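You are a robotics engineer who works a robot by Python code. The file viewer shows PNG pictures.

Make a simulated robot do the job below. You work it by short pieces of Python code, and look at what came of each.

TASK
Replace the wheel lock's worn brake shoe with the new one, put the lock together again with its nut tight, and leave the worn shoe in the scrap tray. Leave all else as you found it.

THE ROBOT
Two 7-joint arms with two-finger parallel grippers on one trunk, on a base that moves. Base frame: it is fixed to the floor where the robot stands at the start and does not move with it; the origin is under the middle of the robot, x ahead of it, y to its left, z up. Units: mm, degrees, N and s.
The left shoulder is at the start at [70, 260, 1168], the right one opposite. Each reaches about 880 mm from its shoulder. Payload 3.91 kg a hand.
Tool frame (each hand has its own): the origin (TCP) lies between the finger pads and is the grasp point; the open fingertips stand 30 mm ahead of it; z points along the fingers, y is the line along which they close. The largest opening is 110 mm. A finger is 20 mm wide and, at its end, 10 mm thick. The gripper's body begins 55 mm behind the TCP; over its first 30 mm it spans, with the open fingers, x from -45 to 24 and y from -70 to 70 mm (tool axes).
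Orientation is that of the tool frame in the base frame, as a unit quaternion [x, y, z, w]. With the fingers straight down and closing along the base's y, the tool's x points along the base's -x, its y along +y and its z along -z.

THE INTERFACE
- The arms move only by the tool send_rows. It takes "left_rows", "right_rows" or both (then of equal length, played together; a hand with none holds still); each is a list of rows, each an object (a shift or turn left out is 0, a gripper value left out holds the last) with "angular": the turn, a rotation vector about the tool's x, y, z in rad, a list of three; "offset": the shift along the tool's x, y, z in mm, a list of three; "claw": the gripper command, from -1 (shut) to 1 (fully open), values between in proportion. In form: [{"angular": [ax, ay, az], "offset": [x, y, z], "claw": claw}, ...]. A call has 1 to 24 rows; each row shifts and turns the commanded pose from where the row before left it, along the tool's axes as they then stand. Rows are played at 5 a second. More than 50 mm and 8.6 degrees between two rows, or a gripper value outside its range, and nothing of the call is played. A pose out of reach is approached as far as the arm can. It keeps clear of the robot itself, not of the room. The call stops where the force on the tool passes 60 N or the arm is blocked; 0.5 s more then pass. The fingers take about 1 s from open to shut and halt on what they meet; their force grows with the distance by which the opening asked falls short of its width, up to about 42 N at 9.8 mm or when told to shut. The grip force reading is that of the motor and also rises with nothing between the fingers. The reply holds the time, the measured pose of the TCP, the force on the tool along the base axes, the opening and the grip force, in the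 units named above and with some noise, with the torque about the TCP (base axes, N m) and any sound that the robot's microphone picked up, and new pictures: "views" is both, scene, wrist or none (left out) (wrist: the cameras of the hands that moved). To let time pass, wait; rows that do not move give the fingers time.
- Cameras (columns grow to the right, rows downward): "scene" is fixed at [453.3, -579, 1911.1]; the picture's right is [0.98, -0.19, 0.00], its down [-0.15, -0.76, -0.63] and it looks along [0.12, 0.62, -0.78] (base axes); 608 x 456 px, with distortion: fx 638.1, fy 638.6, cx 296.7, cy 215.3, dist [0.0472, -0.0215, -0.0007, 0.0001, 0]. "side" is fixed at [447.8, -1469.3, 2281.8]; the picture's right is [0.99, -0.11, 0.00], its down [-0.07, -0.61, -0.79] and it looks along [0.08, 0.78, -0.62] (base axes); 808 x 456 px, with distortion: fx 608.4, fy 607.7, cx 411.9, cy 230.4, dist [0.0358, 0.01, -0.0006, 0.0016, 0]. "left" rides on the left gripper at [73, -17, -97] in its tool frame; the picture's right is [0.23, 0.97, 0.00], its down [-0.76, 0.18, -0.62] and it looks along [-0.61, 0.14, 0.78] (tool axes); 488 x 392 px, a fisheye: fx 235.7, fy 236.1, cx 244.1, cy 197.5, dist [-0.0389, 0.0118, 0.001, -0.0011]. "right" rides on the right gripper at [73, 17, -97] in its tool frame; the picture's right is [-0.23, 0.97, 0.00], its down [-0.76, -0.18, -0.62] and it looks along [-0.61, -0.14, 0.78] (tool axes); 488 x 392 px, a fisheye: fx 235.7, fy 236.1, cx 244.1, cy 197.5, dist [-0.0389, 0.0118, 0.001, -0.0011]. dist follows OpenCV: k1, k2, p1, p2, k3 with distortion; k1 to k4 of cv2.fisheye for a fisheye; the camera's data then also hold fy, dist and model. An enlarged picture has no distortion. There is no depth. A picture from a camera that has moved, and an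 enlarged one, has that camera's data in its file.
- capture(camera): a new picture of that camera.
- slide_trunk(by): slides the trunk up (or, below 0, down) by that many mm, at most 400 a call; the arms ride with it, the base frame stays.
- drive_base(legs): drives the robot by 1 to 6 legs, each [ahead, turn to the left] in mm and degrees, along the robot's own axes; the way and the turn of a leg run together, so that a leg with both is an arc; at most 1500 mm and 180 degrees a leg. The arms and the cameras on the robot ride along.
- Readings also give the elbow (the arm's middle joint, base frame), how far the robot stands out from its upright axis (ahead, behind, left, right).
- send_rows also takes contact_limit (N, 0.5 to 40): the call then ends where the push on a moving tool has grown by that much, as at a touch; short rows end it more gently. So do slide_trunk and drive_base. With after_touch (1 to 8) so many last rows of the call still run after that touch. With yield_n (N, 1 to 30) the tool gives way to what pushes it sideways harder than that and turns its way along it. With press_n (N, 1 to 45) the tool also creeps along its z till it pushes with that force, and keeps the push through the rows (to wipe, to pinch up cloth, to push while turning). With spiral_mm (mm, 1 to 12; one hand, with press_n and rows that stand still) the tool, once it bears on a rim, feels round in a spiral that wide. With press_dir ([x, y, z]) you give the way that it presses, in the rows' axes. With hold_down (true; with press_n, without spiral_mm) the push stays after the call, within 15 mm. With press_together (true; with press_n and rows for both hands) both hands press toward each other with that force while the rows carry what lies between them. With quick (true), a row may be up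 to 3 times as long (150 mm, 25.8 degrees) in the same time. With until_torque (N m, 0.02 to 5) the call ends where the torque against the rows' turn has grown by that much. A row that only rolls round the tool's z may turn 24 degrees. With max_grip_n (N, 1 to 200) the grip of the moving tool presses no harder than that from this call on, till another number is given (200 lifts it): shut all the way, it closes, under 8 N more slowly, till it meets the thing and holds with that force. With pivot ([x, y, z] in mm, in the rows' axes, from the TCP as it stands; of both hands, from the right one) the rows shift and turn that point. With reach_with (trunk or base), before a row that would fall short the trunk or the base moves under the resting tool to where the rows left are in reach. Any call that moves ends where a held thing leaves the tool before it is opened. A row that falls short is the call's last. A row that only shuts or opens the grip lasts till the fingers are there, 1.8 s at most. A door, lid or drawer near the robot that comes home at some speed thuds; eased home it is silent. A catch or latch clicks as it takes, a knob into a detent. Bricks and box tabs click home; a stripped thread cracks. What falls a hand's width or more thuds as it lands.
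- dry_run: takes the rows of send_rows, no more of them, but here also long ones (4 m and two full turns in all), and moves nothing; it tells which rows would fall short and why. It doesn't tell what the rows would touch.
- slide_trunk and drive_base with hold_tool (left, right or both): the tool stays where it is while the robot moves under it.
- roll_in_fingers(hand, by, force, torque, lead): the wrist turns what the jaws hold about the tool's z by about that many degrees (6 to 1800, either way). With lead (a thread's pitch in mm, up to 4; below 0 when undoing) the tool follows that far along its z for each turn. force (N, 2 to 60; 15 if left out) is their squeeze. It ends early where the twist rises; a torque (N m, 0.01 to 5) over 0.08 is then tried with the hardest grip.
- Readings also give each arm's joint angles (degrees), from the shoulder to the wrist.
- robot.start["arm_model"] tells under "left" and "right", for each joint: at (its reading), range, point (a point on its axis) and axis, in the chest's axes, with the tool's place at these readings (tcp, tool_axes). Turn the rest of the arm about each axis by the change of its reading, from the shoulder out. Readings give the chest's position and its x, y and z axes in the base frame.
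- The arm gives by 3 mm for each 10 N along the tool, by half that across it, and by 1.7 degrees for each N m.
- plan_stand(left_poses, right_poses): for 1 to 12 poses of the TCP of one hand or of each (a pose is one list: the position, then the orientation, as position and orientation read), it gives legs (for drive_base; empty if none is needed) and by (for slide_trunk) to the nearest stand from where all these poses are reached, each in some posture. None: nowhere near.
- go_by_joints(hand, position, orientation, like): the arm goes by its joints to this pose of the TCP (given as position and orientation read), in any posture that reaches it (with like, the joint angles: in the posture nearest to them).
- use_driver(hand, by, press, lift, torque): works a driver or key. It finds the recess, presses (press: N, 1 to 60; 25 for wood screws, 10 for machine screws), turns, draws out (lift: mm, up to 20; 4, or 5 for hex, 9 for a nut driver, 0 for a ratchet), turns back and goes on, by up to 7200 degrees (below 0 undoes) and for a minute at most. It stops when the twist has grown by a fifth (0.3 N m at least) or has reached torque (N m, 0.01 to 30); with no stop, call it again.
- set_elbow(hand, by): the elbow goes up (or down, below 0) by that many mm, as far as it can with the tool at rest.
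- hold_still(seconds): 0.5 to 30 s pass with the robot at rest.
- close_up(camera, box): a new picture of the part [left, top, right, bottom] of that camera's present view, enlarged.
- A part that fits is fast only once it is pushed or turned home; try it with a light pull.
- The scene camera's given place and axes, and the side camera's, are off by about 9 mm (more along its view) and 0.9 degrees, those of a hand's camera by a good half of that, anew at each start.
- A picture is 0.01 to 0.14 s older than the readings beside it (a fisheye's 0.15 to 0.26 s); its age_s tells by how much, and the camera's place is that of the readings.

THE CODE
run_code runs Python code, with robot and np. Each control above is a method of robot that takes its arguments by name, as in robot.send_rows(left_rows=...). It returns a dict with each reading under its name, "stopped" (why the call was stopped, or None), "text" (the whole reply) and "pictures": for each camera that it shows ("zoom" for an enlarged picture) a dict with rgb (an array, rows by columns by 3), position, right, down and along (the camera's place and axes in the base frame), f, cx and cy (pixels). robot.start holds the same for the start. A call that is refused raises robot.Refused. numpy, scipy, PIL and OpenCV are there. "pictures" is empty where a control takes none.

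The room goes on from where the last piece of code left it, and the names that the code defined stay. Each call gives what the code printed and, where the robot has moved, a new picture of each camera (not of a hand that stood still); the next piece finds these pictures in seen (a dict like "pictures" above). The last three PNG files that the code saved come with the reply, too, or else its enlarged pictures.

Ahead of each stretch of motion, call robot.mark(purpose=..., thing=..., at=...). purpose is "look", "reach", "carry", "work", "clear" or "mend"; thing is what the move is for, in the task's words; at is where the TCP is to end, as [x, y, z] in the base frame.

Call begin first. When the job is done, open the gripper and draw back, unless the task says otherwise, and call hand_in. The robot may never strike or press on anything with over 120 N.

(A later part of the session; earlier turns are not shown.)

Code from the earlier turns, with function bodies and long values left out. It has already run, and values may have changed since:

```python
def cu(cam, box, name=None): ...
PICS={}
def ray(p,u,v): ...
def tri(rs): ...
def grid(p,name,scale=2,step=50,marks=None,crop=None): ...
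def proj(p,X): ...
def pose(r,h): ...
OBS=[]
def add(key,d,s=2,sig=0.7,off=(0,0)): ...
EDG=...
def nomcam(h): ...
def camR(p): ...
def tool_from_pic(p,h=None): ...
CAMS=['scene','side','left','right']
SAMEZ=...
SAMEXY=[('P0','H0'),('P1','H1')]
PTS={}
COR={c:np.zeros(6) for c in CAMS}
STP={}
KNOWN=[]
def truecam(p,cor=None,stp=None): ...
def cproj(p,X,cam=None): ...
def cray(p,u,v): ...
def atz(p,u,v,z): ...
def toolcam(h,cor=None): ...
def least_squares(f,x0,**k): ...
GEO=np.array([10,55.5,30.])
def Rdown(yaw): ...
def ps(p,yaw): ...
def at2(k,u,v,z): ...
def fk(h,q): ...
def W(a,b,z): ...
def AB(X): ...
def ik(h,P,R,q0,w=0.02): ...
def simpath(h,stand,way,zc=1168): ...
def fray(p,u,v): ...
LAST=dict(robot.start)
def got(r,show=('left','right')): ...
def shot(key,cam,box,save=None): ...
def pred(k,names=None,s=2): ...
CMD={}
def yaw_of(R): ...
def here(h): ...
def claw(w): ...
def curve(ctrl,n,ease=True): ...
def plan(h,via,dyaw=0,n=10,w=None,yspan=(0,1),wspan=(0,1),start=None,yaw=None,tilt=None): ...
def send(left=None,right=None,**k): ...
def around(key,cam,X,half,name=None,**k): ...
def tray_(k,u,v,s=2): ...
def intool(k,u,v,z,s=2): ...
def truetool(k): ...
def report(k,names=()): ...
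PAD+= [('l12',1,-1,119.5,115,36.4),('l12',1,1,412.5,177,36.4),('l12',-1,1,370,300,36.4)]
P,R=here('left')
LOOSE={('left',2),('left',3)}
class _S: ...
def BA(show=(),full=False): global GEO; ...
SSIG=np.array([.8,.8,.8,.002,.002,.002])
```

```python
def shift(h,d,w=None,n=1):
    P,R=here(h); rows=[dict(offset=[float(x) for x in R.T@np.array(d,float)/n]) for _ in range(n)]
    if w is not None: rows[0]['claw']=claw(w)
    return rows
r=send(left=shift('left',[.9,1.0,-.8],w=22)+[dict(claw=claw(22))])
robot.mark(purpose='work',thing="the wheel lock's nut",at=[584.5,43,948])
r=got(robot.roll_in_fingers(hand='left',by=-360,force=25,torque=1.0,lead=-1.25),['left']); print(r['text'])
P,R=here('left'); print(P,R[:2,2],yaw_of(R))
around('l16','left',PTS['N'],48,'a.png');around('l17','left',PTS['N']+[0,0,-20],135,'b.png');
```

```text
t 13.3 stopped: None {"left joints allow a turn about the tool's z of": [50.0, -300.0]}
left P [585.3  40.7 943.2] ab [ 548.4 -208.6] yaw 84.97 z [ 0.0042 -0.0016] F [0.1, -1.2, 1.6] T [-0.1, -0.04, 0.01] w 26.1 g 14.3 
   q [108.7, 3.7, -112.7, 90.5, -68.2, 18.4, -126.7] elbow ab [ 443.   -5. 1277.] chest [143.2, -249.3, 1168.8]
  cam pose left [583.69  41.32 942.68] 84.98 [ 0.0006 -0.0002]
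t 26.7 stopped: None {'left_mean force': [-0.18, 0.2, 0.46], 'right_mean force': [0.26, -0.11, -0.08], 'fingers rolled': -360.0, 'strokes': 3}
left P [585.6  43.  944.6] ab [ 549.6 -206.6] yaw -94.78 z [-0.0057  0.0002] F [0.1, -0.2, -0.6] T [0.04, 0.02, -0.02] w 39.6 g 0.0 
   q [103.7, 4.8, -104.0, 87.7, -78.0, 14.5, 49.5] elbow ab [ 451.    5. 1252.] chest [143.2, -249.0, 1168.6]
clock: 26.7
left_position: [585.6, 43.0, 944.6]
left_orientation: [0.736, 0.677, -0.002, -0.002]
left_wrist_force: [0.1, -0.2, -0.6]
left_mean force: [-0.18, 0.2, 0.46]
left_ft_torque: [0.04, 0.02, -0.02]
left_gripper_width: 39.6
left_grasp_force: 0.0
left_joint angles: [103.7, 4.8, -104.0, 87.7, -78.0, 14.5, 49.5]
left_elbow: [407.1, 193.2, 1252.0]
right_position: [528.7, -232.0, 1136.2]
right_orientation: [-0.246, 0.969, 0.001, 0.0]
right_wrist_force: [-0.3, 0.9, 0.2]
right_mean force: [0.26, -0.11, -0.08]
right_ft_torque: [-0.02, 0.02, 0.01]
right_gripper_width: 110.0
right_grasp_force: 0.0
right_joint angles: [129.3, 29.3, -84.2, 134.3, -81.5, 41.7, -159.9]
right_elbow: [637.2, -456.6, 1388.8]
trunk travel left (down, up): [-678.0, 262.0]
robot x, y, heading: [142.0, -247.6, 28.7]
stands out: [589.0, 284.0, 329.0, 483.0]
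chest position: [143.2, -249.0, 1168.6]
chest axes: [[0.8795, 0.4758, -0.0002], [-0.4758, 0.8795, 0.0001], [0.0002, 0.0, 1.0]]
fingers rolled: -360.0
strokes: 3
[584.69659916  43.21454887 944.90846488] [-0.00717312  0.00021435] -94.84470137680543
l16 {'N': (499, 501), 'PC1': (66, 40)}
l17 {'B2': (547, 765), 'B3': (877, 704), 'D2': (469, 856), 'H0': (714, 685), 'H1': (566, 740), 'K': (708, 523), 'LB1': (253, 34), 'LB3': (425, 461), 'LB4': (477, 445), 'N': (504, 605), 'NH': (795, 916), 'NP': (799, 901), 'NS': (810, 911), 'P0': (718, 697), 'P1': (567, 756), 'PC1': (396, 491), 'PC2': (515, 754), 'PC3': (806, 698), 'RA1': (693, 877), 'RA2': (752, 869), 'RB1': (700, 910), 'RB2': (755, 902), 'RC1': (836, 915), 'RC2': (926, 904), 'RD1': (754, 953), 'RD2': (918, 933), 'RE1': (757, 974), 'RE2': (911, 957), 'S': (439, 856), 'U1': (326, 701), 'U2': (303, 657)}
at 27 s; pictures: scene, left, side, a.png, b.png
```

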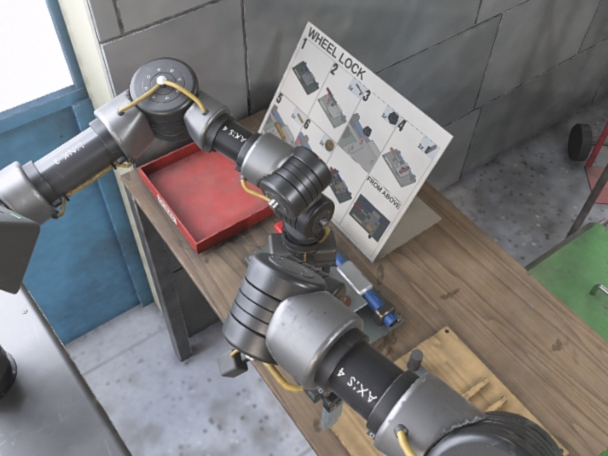

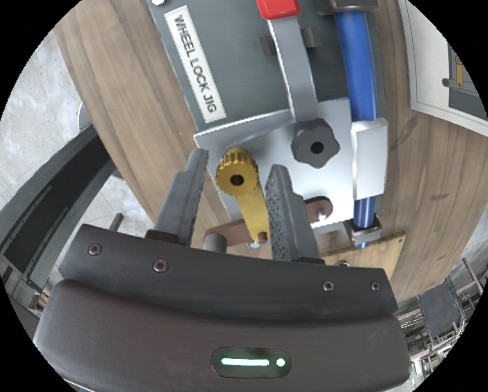

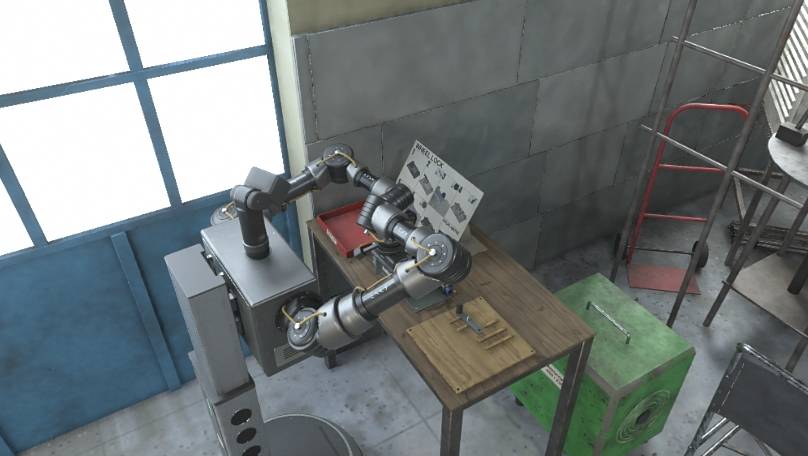

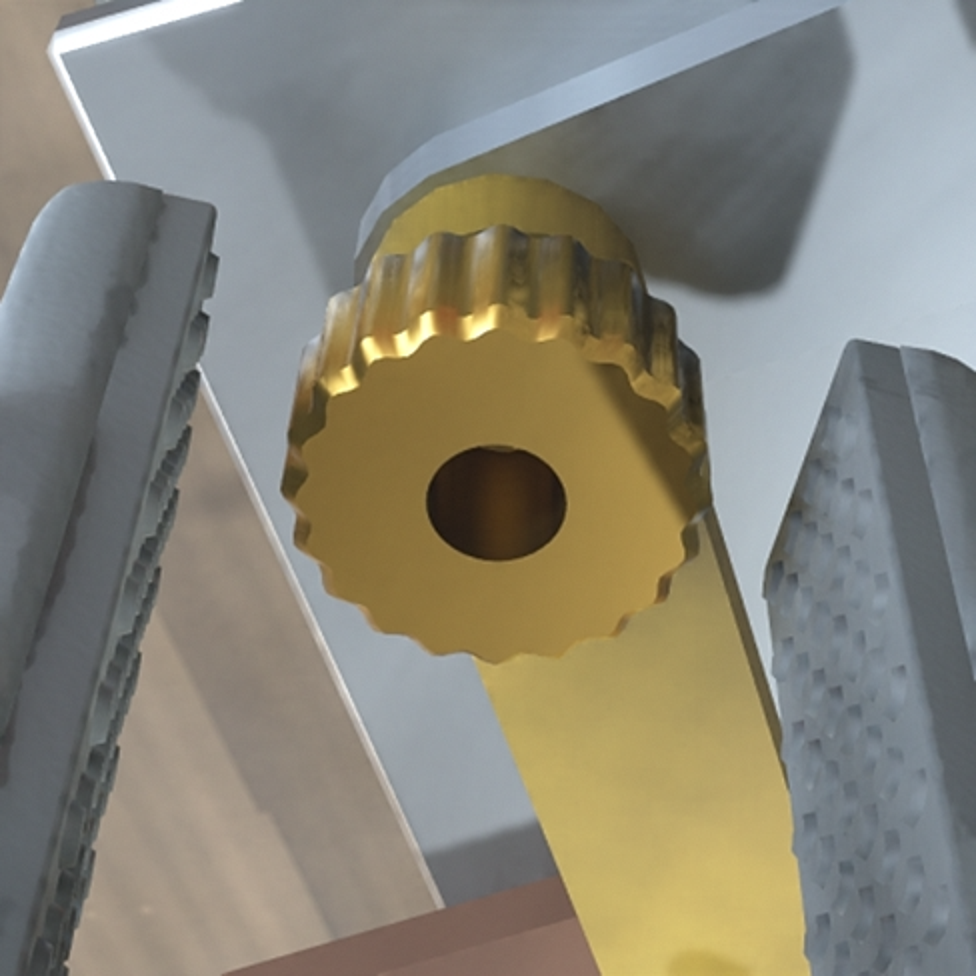

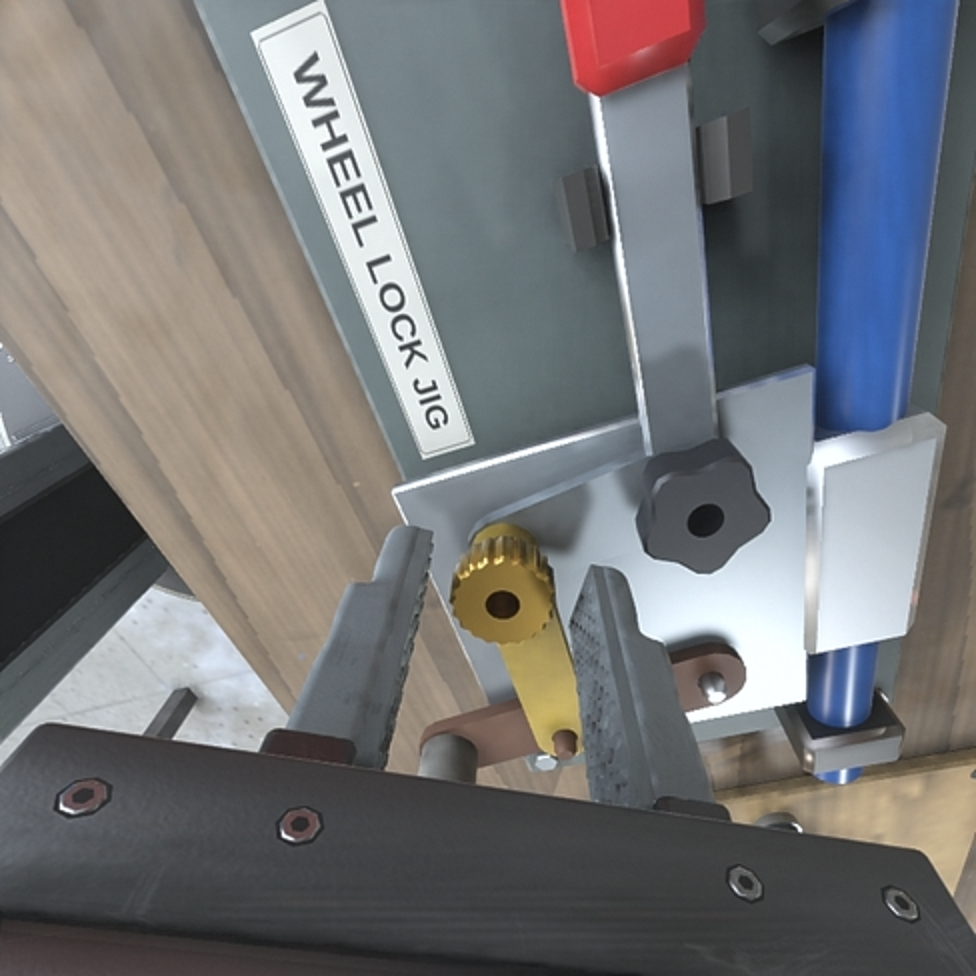

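```python
add('l17',dict(K=(705.5,520),LB1=(251,33),LB3=(423,459),LB4=(475,443),P0=(716,692,1)))
BA(['N','P0','P1','K','H1','U1'])
report('l16',['N'])
for z in (17.5,18.5,19.5): print(intool('l16',496.5,503,z).round(2), np.linalg.norm(intool('l16',426,501,z)-intool('l16',567,505,z)), np.linalg.norm(intool('l14',425.5,531,z)-intool('l14',565.5,535,z)))
around('d6','side',PTS['N']+[20,-10,-15],36,'a.png');
```

```text
left [ 3.5 -2.7 -4.6] [-0.09  0.11 -0.05] sd [0.3 0.4 0.6] [0.11 0.1  0.07]
right [ 0.9  2.9 10.7] [-0.22 -0.06 -0.27] sd [0.3 0.4 0.6] [0.11 0.11 0.07]
geo [ 9.8  55.86 29.94] cost 41.9 485
N [584.4  42.4 925.1] [0.5 0.5 0.9]
P0 [659.3   5.5 908. ] [0.6 0.5 0.9]
P1 [614.  -21.  916.3] [0.5 0.5 0.9]
K [629.7  69.  918.8] [0.6 0.5 0.9]
H1 [614.1 -21.  909.2] [0.5 0.5 1.2]
U1 [513.1 -76.  850.1] [0.5 0.5 1. ]
('left', 0) [0.44 0.15 0.26] [-0.02 -0.05  0.09]
('left', 1) [-0.22  0.82  0.39] [-0.01 -0.1   0.06]
('left', 2) [1.2  0.17 0.28] [-0.23  0.02 -0.04]
('left', 3) [-0.27 -0.51  2.63] [-0.29 -0.02  0.02]
('left', 4) [-0.13 -0.61 -1.03] [-0.09  0.    0.02]
('left', 6) [ 0.34 -0.11  0.54] [-0.03 -0.04 -0.  ]
('right', 0) [-0.27 -0.48  0.01] [-0.11 -0.01  0.04]
('right', 1) [-0.12  0.33 -0.28] [ 0.06  0.07 -0.08]
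true tool [585.09  43.06 945.49] -94.85 [-0.0065 -0.0002] minus read [ 0.4  -0.16  0.58]
   N in tool [-0.73 -0.54 20.44] base diff [ -0.73  -0.69 -20.44]
[ 0.29 -0.39 17.5 ] 8.649575682975286 8.6350129927172
[-0.39 -0.27 18.5 ] 8.72410627720605 8.709418104959212
[-1.06 -0.14 19.5 ] 8.798636871436807 8.783823217201222
d6 {'B1': (425, 313), 'B2': (928, 902), 'B3': (1406, 695), 'B4': (874, 139), 'G4': (1280, 387), 'H0': (1032, 534), 'H1': (873, 595), 'K': (894, 336), 'LB1': (449, 351), 'LB2': (504, 330), 'LB3': (626, 561), 'LB4': (684, 537), 'N': (735, 396), 'NS': (1474, 839), 'P0': (1033, 517), 'P1': (873, 575), 'PC1': (611, 463), 'PC2': (831, 719), 'PC3': (1188, 569), 'S': (733, 573), 'T1': (46, 197), 'U2': (466, 868)}
at 27 s; pictures: a.png
```

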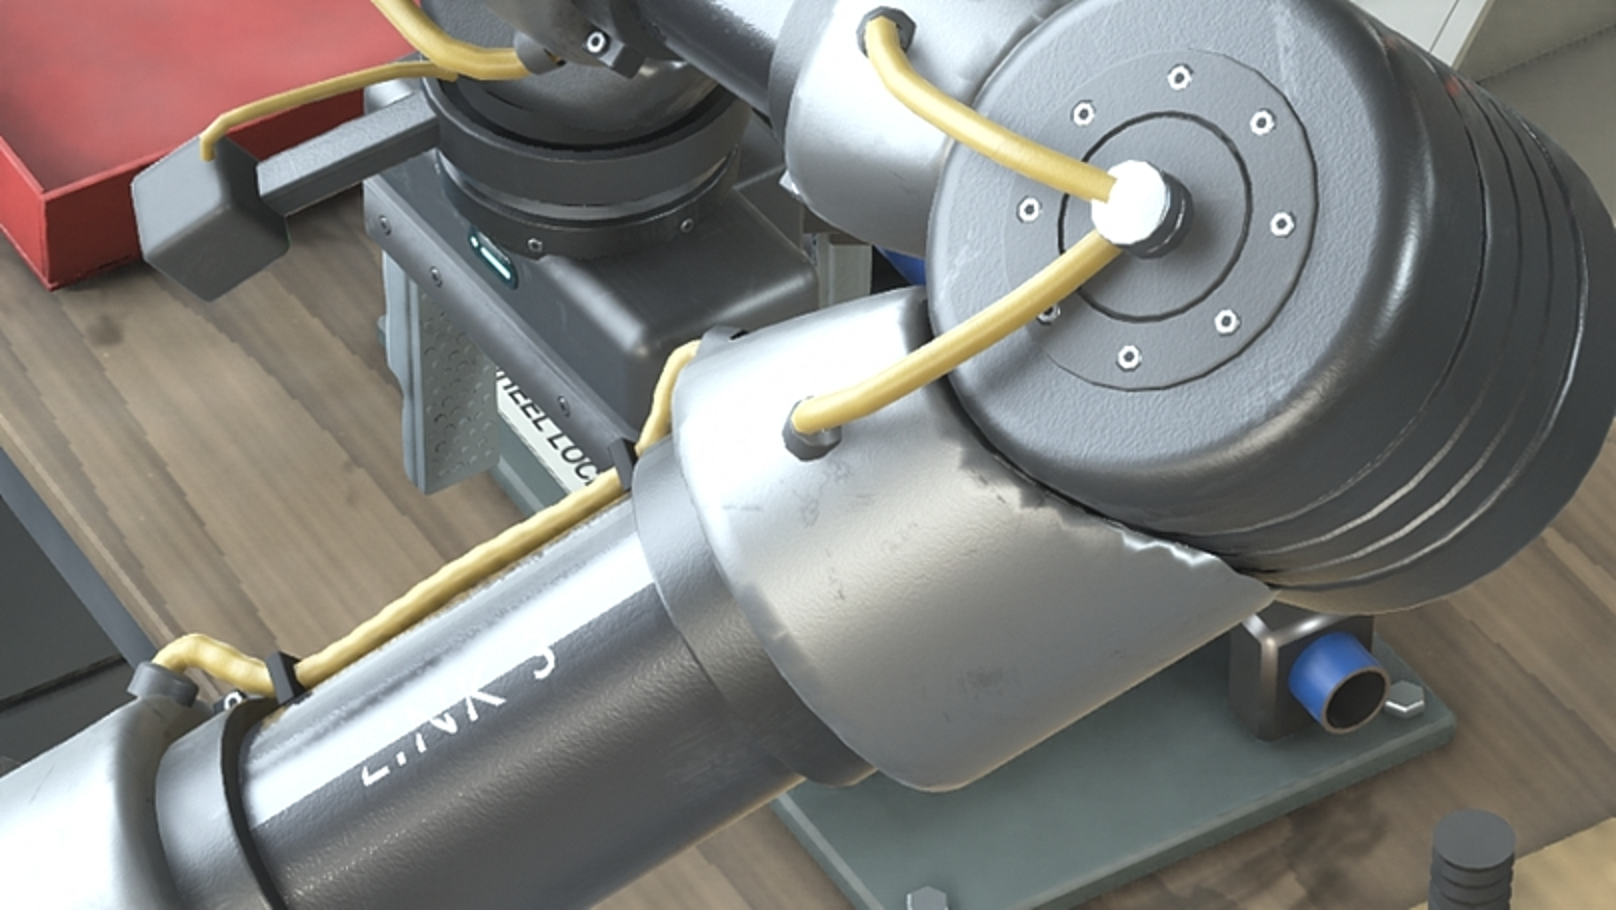

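```python
r=got(robot.roll_in_fingers(hand='left',by=-1800,force=20,torque=1.0,lead=-1.5),['left']); print(r['text'][-400:])
P,R=here('left'); print(P,R[:2,2],yaw_of(R))
around('l18','left',PTS['N']+[0,0,4],48,'a.png');around('l19','left',PTS['N']+[0,0,-20],135,'b.png');
```

```text
t 77.6 stopped: it has come off its thread and is still held {'fingers rolled': -1180.0, 'strokes': 8}
left P [584.3  42.1 955.7] ab [ 548.1 -206.9] yaw 6.19 z [-0.0011 -0.0161] F [0.5, 0.0, -0.4] T [0.01, 0.02, 0.03] w 25.4 g 21.5 
   q [104.0, 5.6, -102.5, 88.3, -78.7, 14.9, 150.6] elbow ab [ 449.    8. 1257.] chest [143.3, -248.9, 1169.3]
.5, 41.6, -159.9]
right_elbow: [637.2, -456.6, 1388.8]
trunk travel left (down, up): [-679.0, 261.0]
robot x, y, heading: [142.0, -247.6, 28.7]
stands out: [576.0, 284.0, 331.0, 483.0]
chest position: [143.3, -248.9, 1169.3]
chest axes: [[0.8795, 0.4758, -0.0004], [-0.4758, 0.8795, 0.0], [0.0003, 0.0002, 1.0]]
fingers rolled: -1180.0
strokes: 8
stopped: it has come off its thread and is still held
[583.75515512  43.21935667 954.91531492] [-0.00195911 -0.01430038] 6.199202244995912
l18 {'LB4': (747, 24), 'N': (497, 480)}
l19 {'B1': (919, 426), 'B2': (125, 500), 'B3': (278, 782), 'B4': (813, 750), 'D1': (201, 846), 'G4': (524, 814), 'H0': (349, 717), 'H1': (278, 607), 'K': (536, 737), 'LB1': (869, 426), 'LB2': (854, 480), 'LB3': (562, 454), 'LB4': (564, 507), 'N': (504, 617), 'NS': (2, 806), 'P0': (345, 728), 'P1': (269, 620), 'PC1': (583, 480), 'PC2': (204, 515), 'PC3': (320, 765), 'S': (115, 505), 'U1': (172, 115), 'U2': (277, 118), 'U3': (46, 877)}
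at 78 s; pictures: scene, left, side, a.png, b.png
```

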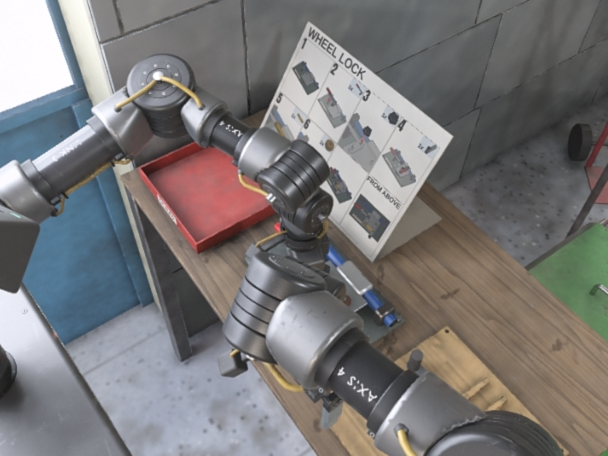

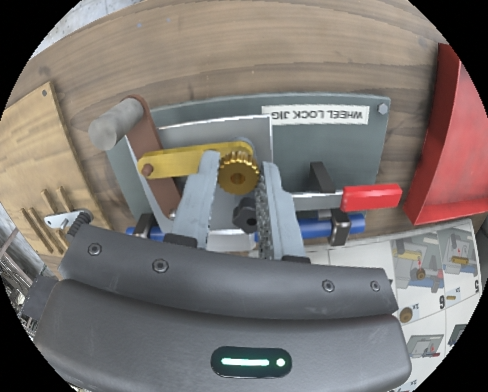

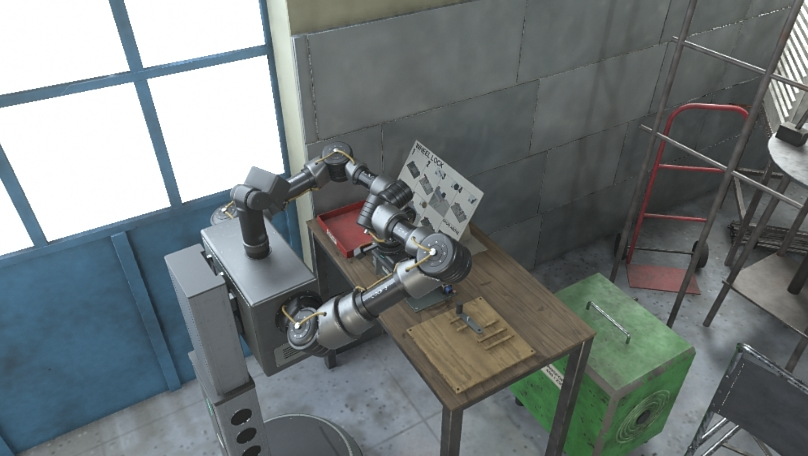

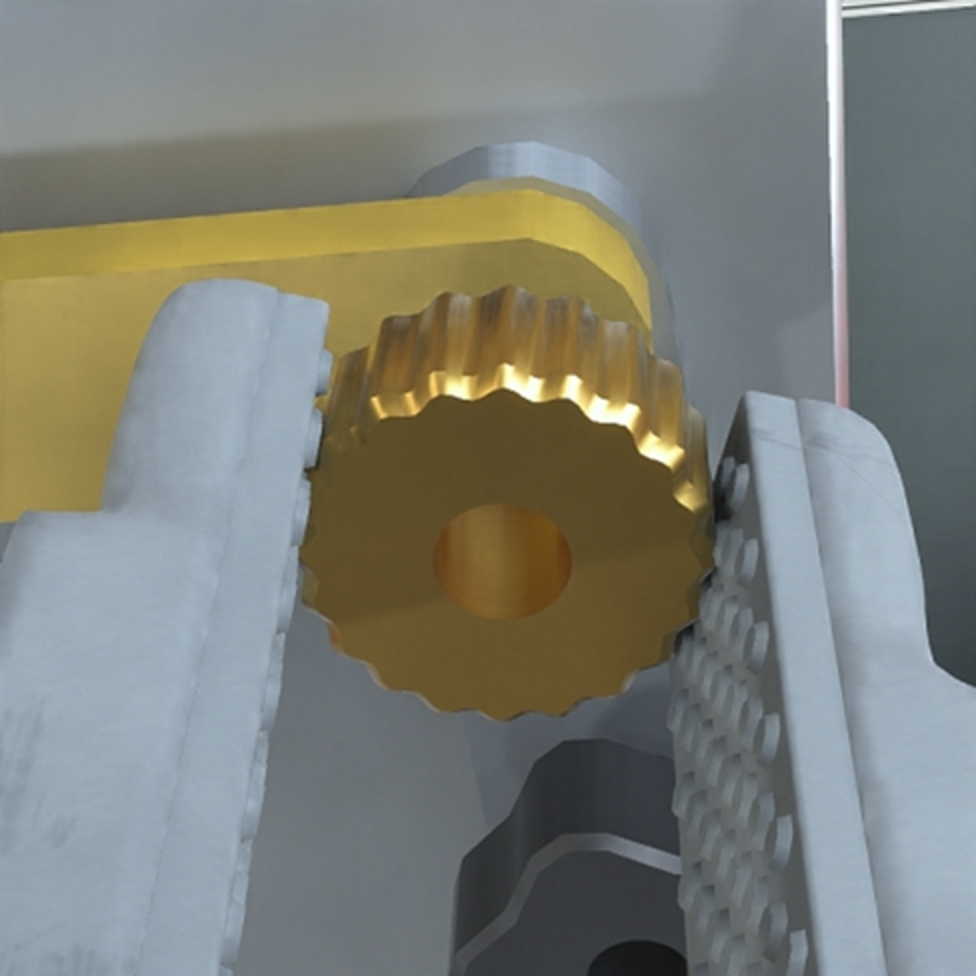

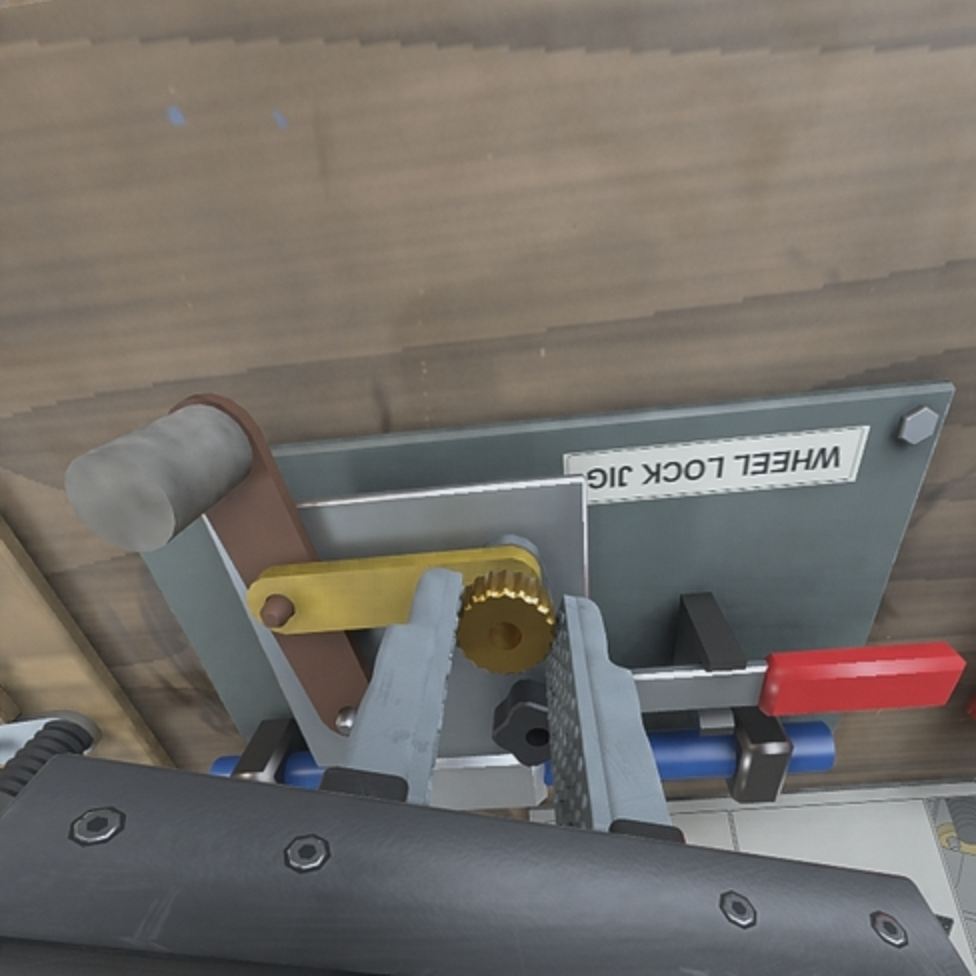

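```python
print('nut in tool',intool('l18',502.5,561,18.5))
add('l19',dict(B1=(919,426),LB1=(869,426),LB2=(855,481),LB3=(563,454),U1=(176,116,1.2),U2=(280,119,1.2),K=(537,737,1)))
STILL=[dict()]
CMD['left'][2]=21
P,R=here('left'); NUTSPOT=W(462,-52,850)
robot.mark(purpose='carry',thing="the wheel lock's nut",at=[float(x) for x in NUTSPOT+[0,0,32]])
rows=plan('left',[P+[0,0,50],NUTSPOT+[0,0,150],NUTSPOT+[0,0,39]],yaw=-65,dyaw=-71,n=14,yspan=(.12,.95))
print(robot.dry_run(left_rows=rows)['text'])
r=send(left=rows)
if not r['stopped']: r=send(left=shift('left',[0,0,-10],n=5),contact_limit=3)
around('l20','left',NUTSPOT+[0,0,14],48,'a.png');
```

```text
nut in tool [ 0.75231996 -0.17581155 18.5       ]
left max step 25.5 6.9
every row is in reach
t 81.1 stopped: None {"left joints allow a turn about the tool's z of": [260.0, -80.0]}
left P [440.2 145.4 888. ] ab [460.6 -52.7] yaw -64.68 z [ 0.0051 -0.0032] F [0.3, 0.6, -0.8] T [0.02, -0.01, 0.04] w 24.9 g 40.7 
   q [107.5, 27.8, -120.2, 120.3, -63.3, 2.6, 85.9] elbow ab [ 402.  153. 1258.] chest [141.9, -248.0, 1168.3]
  cam pose left [440.03 145.7  889.17] -64.79 [ 0.0046 -0.0044]
t 82.4 stopped: stopped in row 4 (left hand): the force on the tool changed by as much as was asked; the commanded pose now lies on the row's line, as far along as the tool got {"left joints allow a turn about the tool's z of": [260.0, -80.0], 'stopped in row 4 (left hand)': "the force on the tool changed by as much as was asked; the commanded pose now lies on the row's line, as far along as the tool got"}
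left P [440.9 147.3 884.5] ab [462.  -51.2] yaw -64.58 z [ 0.0051 -0.0032] F [0.2, 0.4, -0.4] T [0.04, 0.07, -0.01] w 24.9 g 40.8 
   q [107.0, 27.9, -120.3, 119.9, -63.3, 2.3, 85.5] elbow ab [ 401.  153. 1254.] chest [142.0, -248.0, 1168.2]
  cam pose left [440.49 147.03 885.07] -64.81 [ 0.0043 -0.0029]
l20 {}
at 82 s; pictures: scene, left, side, a.png
```

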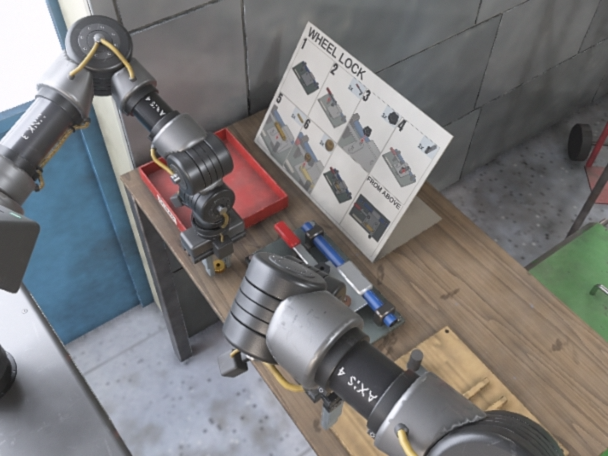

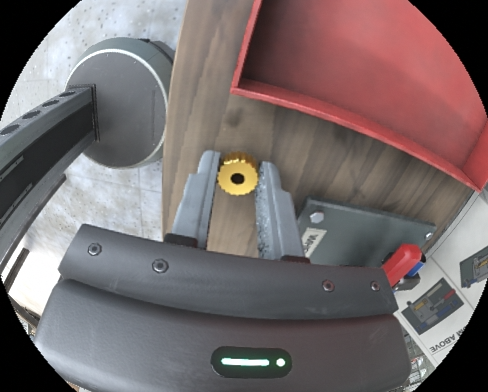

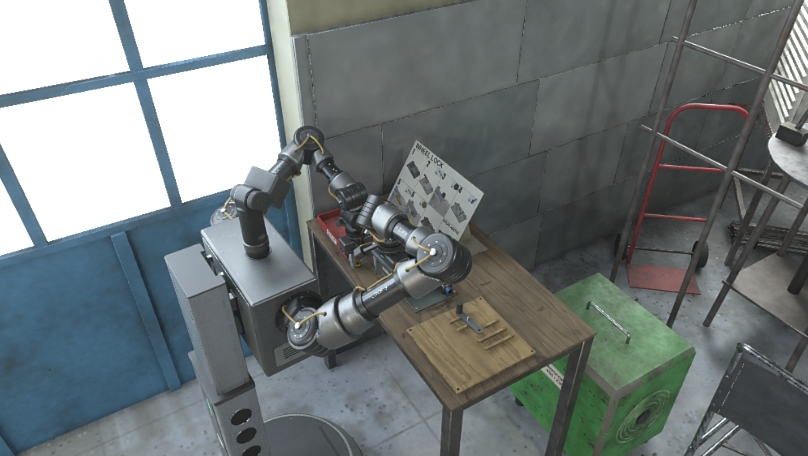

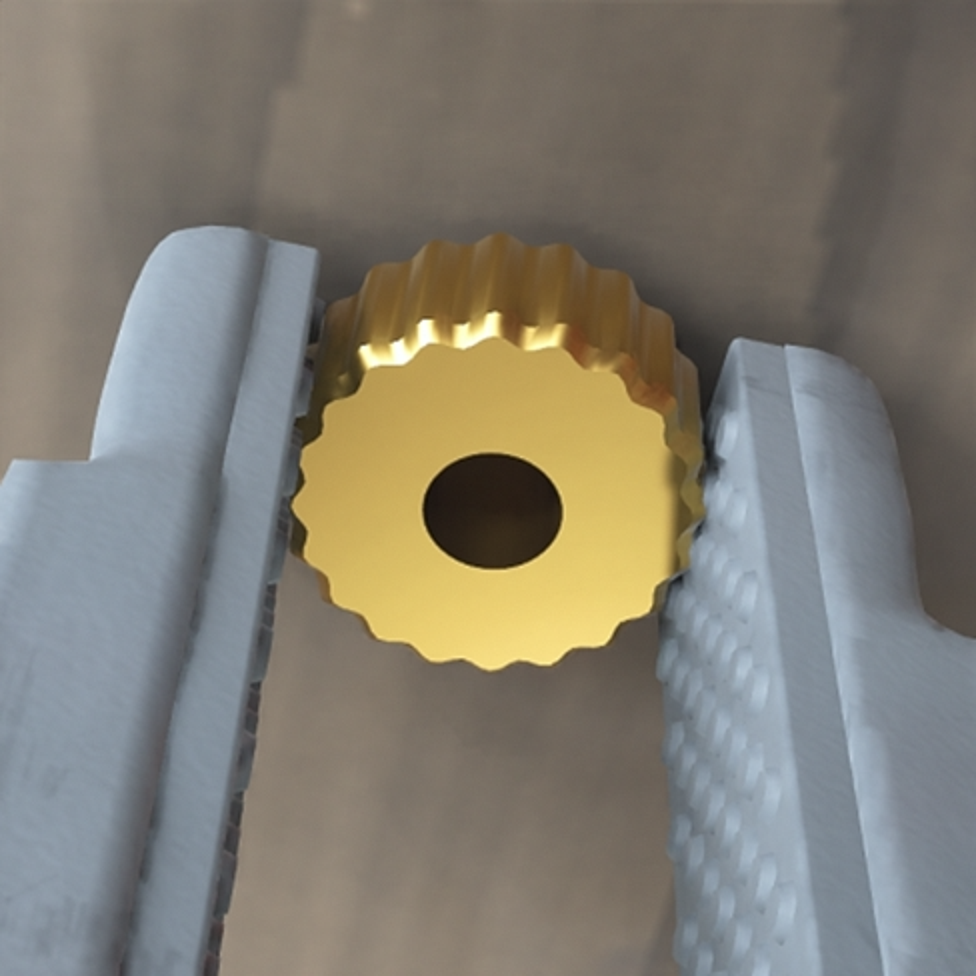

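```python
NUTPOSE=here('left'); NUTREAD=np.array(LAST['left_position'])
LM=(PTS['N']+PTS['H1'])/2; LM[2]=933
CMD['left'][2]=42
P,R=here('left')
lrows=[dict(claw=claw(42)),dict(claw=claw(42))]+plan('left',[P+[0,0,70],W(455,-62,985)],yaw=-130,dyaw=-65,n=13,yspan=(.25,1))+STILL
rrows=plan('right',[W(535,-262,1090),LM+[0,0,22]],yaw=-64.9,dyaw=-93,n=15,w=38)+STILL
print(robot.dry_run(left_rows=lrows,right_rows=rrows)['text'])
```

```text
left max step 10.1 7.5
right max step 28.6 7.0
every row is in reach
at 82 s; pictures: scene, side
```

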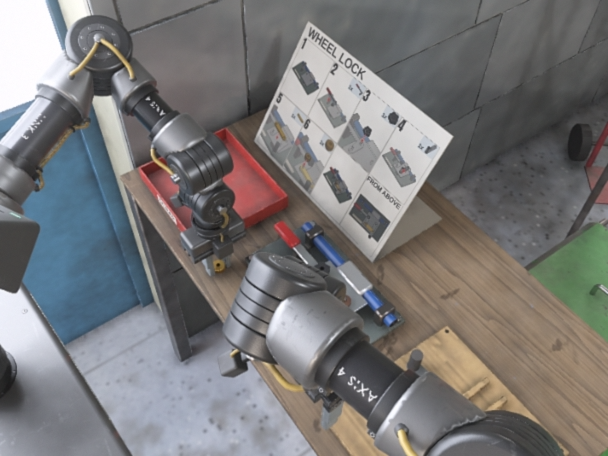

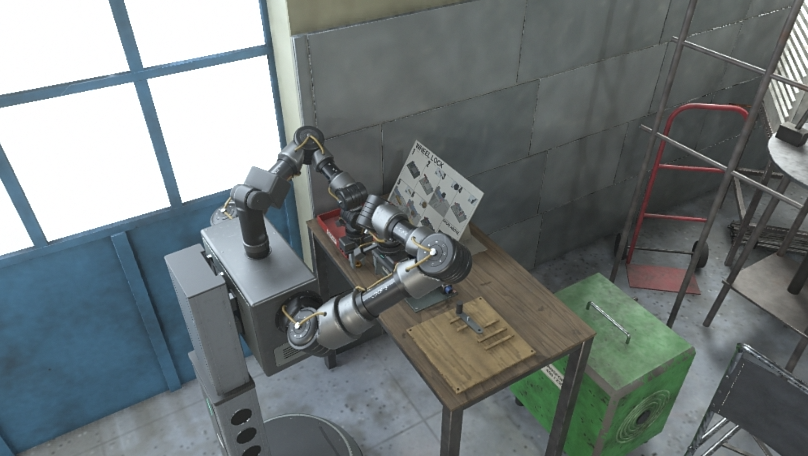

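```python
robot.mark(purpose='reach',thing="the wheel lock's link",at=[float(x) for x in LM])
r=send(left=lrows,right=rrows)
around('r8','right',LM+[0,0,-24],85,'a.png');around('r9','right',LM+[0,0,-24],160,'b.png');around('r10','right',PTS['N']+[0,0,-14],42,'c.png');
```

```text
t 85.9 stopped: None {"left joints allow a turn about the tool's z of": [200.0, -140.0], "right joints allow a turn about the tool's z of": [260.0, -100.0]}
left P [439.8 133.  984.3] ab [455.  -63.7] yaw -130.1 z [-0.0053  0.0019] F [0.1, -0.1, 0.5] T [0.02, 0.02, -0.01] w 42.1 g 0.1 
   q [120.0, 27.3, -116.0, 123.2, -66.3, 16.2, 24.7] elbow ab [ 380.  147. 1331.] chest [142.0, -247.8, 1168.3]
right P [601.4  11.8 955.1] ab [ 550.9 -241.5] yaw -65.25 z [ 0.0034 -0.0022] F [-0.7, -1.0, -0.1] T [-0.01, 0.0, 0.01] w 37.6 g 0.1 
   q [108.8, -4.1, -110.8, 82.8, -70.3, 21.1, -89.2] elbow ab [ 466. -463. 1280.] chest [142.0, -247.8, 1168.3]
  cam pose left [440.41 132.82 984.66] -130.03 [-0.0044  0.0014]
  cam pose right [599.95  10.6  953.92] -65.12 [0.0038 0.0005]
r8 {'B2': (506, 883), 'H0': (892, 639), 'H1': (552, 759), 'K': (926, 113), 'LB3': (248, 73), 'LB4': (372, 37), 'N': (415, 314), 'P0': (904, 661), 'P1': (553, 789), 'PC1': (166, 64), 'PC2': (435, 820), 'U1': (19, 719)}
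r9 {'B2': (620, 642), 'B3': (806, 610), 'D1': (857, 657), 'D2': (574, 698), 'D3': (627, 796), 'D4': (808, 779), 'G2': (445, 884), 'G4': (932, 397), 'H0': (721, 578), 'H1': (632, 609), 'K': (730, 441), 'LB1': (438, 70), 'LB2': (488, 45), 'LB3': (553, 430), 'LB4': (585, 421), 'N': (596, 493), 'NH': (751, 739), 'NP': (755, 727), 'NS': (763, 729), 'P0': (724, 583), 'P1': (632, 617), 'PC1': (531, 428), 'PC2': (602, 625), 'PC3': (772, 594), 'RA1': (698, 713), 'RA2': (730, 709), 'RB1': (700, 733), 'RB2': (730, 729), 'RC1': (773, 738), 'RC2': (821, 733), 'RD1': (728, 759), 'RD2': (815, 750), 'RE1': (728, 771), 'RE2': (809, 763), 'S': (551, 672), 'U1': (493, 599), 'U2': (479, 569), 'U3': (857, 721)}
r10 {'LB3': (187, 173), 'LB4': (418, 107), 'N': (498, 619), 'PC1': (36, 157)}
at 86 s; pictures: scene, right, left, side, a.png, b.png, c.png
```

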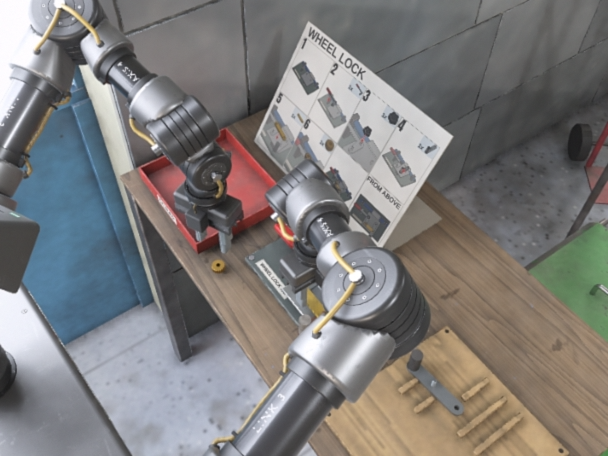

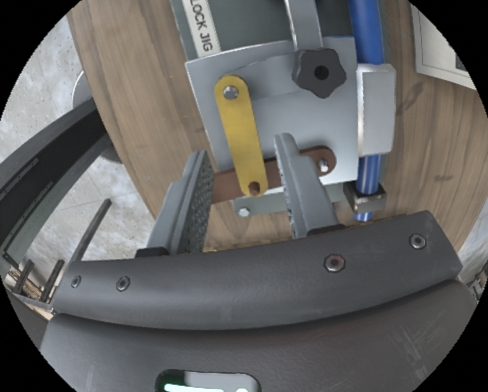

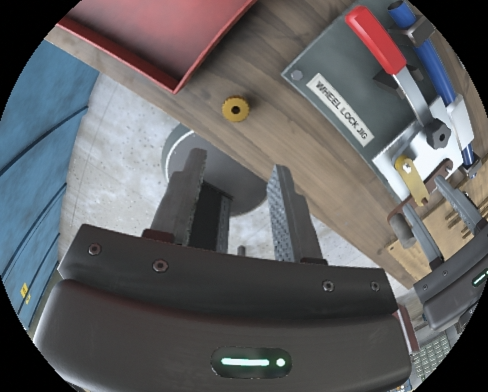

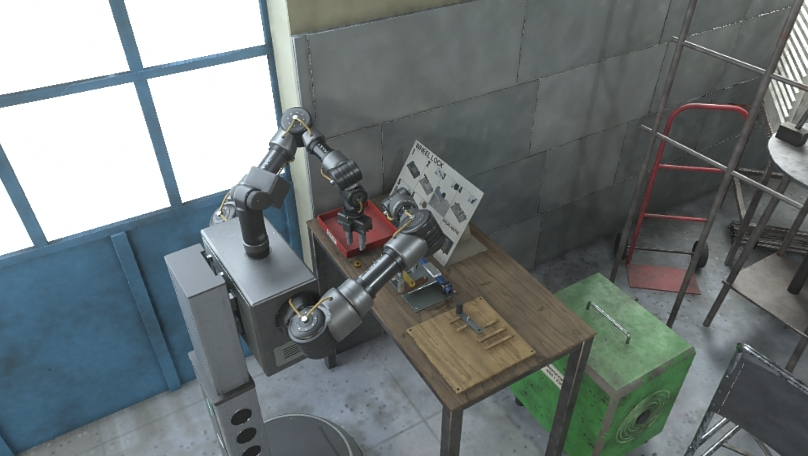

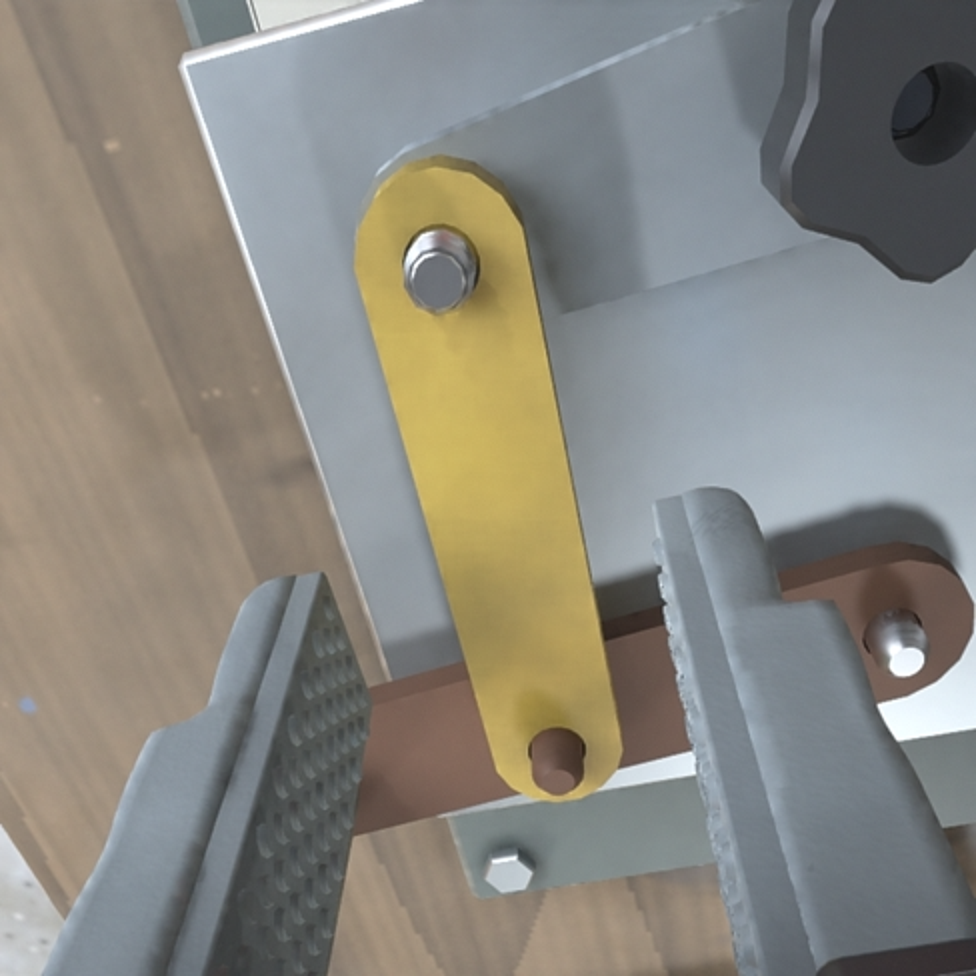

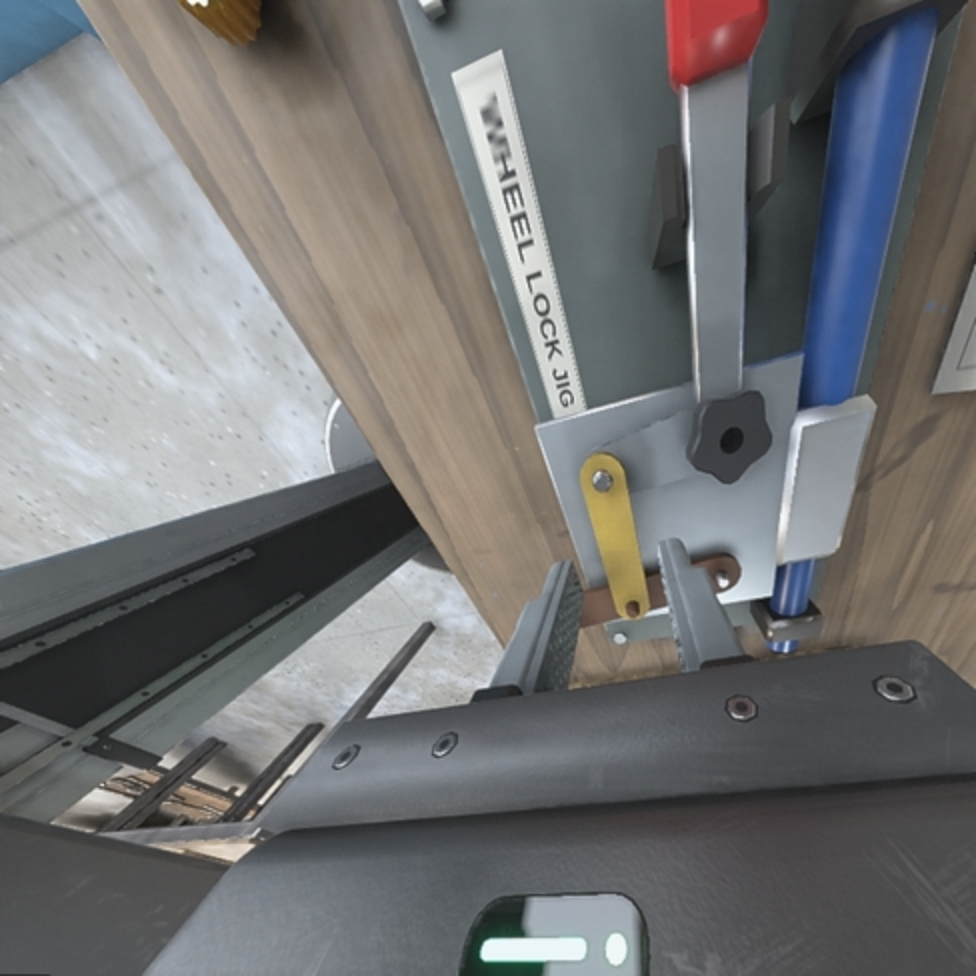

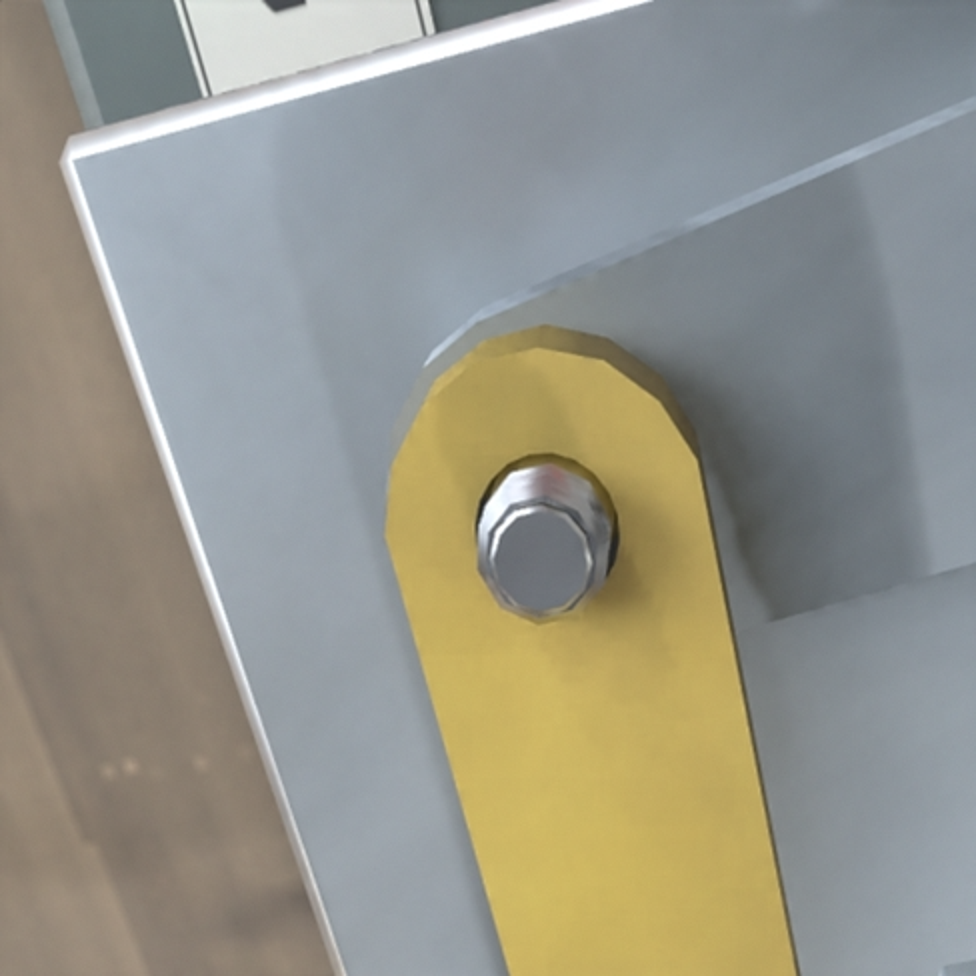

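```python
around('l21','left',LM+[10,10,-24],48,'a.png');around('l22','left',NUTSPOT+[30,0,14],60,'b.png');around('r11','right',(PTS['K']+PTS['P0'])/2,70,'c.png');
```

```text
l21 {'B2': (243, 723), 'B3': (942, 338), 'D2': (132, 912), 'H0': (604, 477), 'H1': (357, 668), 'K': (572, 287), 'LB4': (15, 361), 'N': (270, 540), 'NH': (900, 787), 'NP': (911, 753), 'P0': (634, 492), 'P1': (381, 689), 'PC2': (235, 725), 'PC3': (801, 411), 'RA1': (613, 797), 'RA2': (751, 735), 'RB1': (651, 849), 'RB2': (784, 793), 'RD1': (821, 889), 'RE1': (844, 929), 'S': (259, 898)}
l22 {'B1': (684, 398), 'LB1': (745, 468), 'LB2': (843, 354)}
r11 {'B3': (686, 934), 'H0': (350, 808), 'H1': (3, 931), 'K': (385, 270), 'P0': (362, 830), 'P1': (4, 961), 'PC3': (551, 872)}
at 86 s; pictures: a.png, b.png, c.png
```

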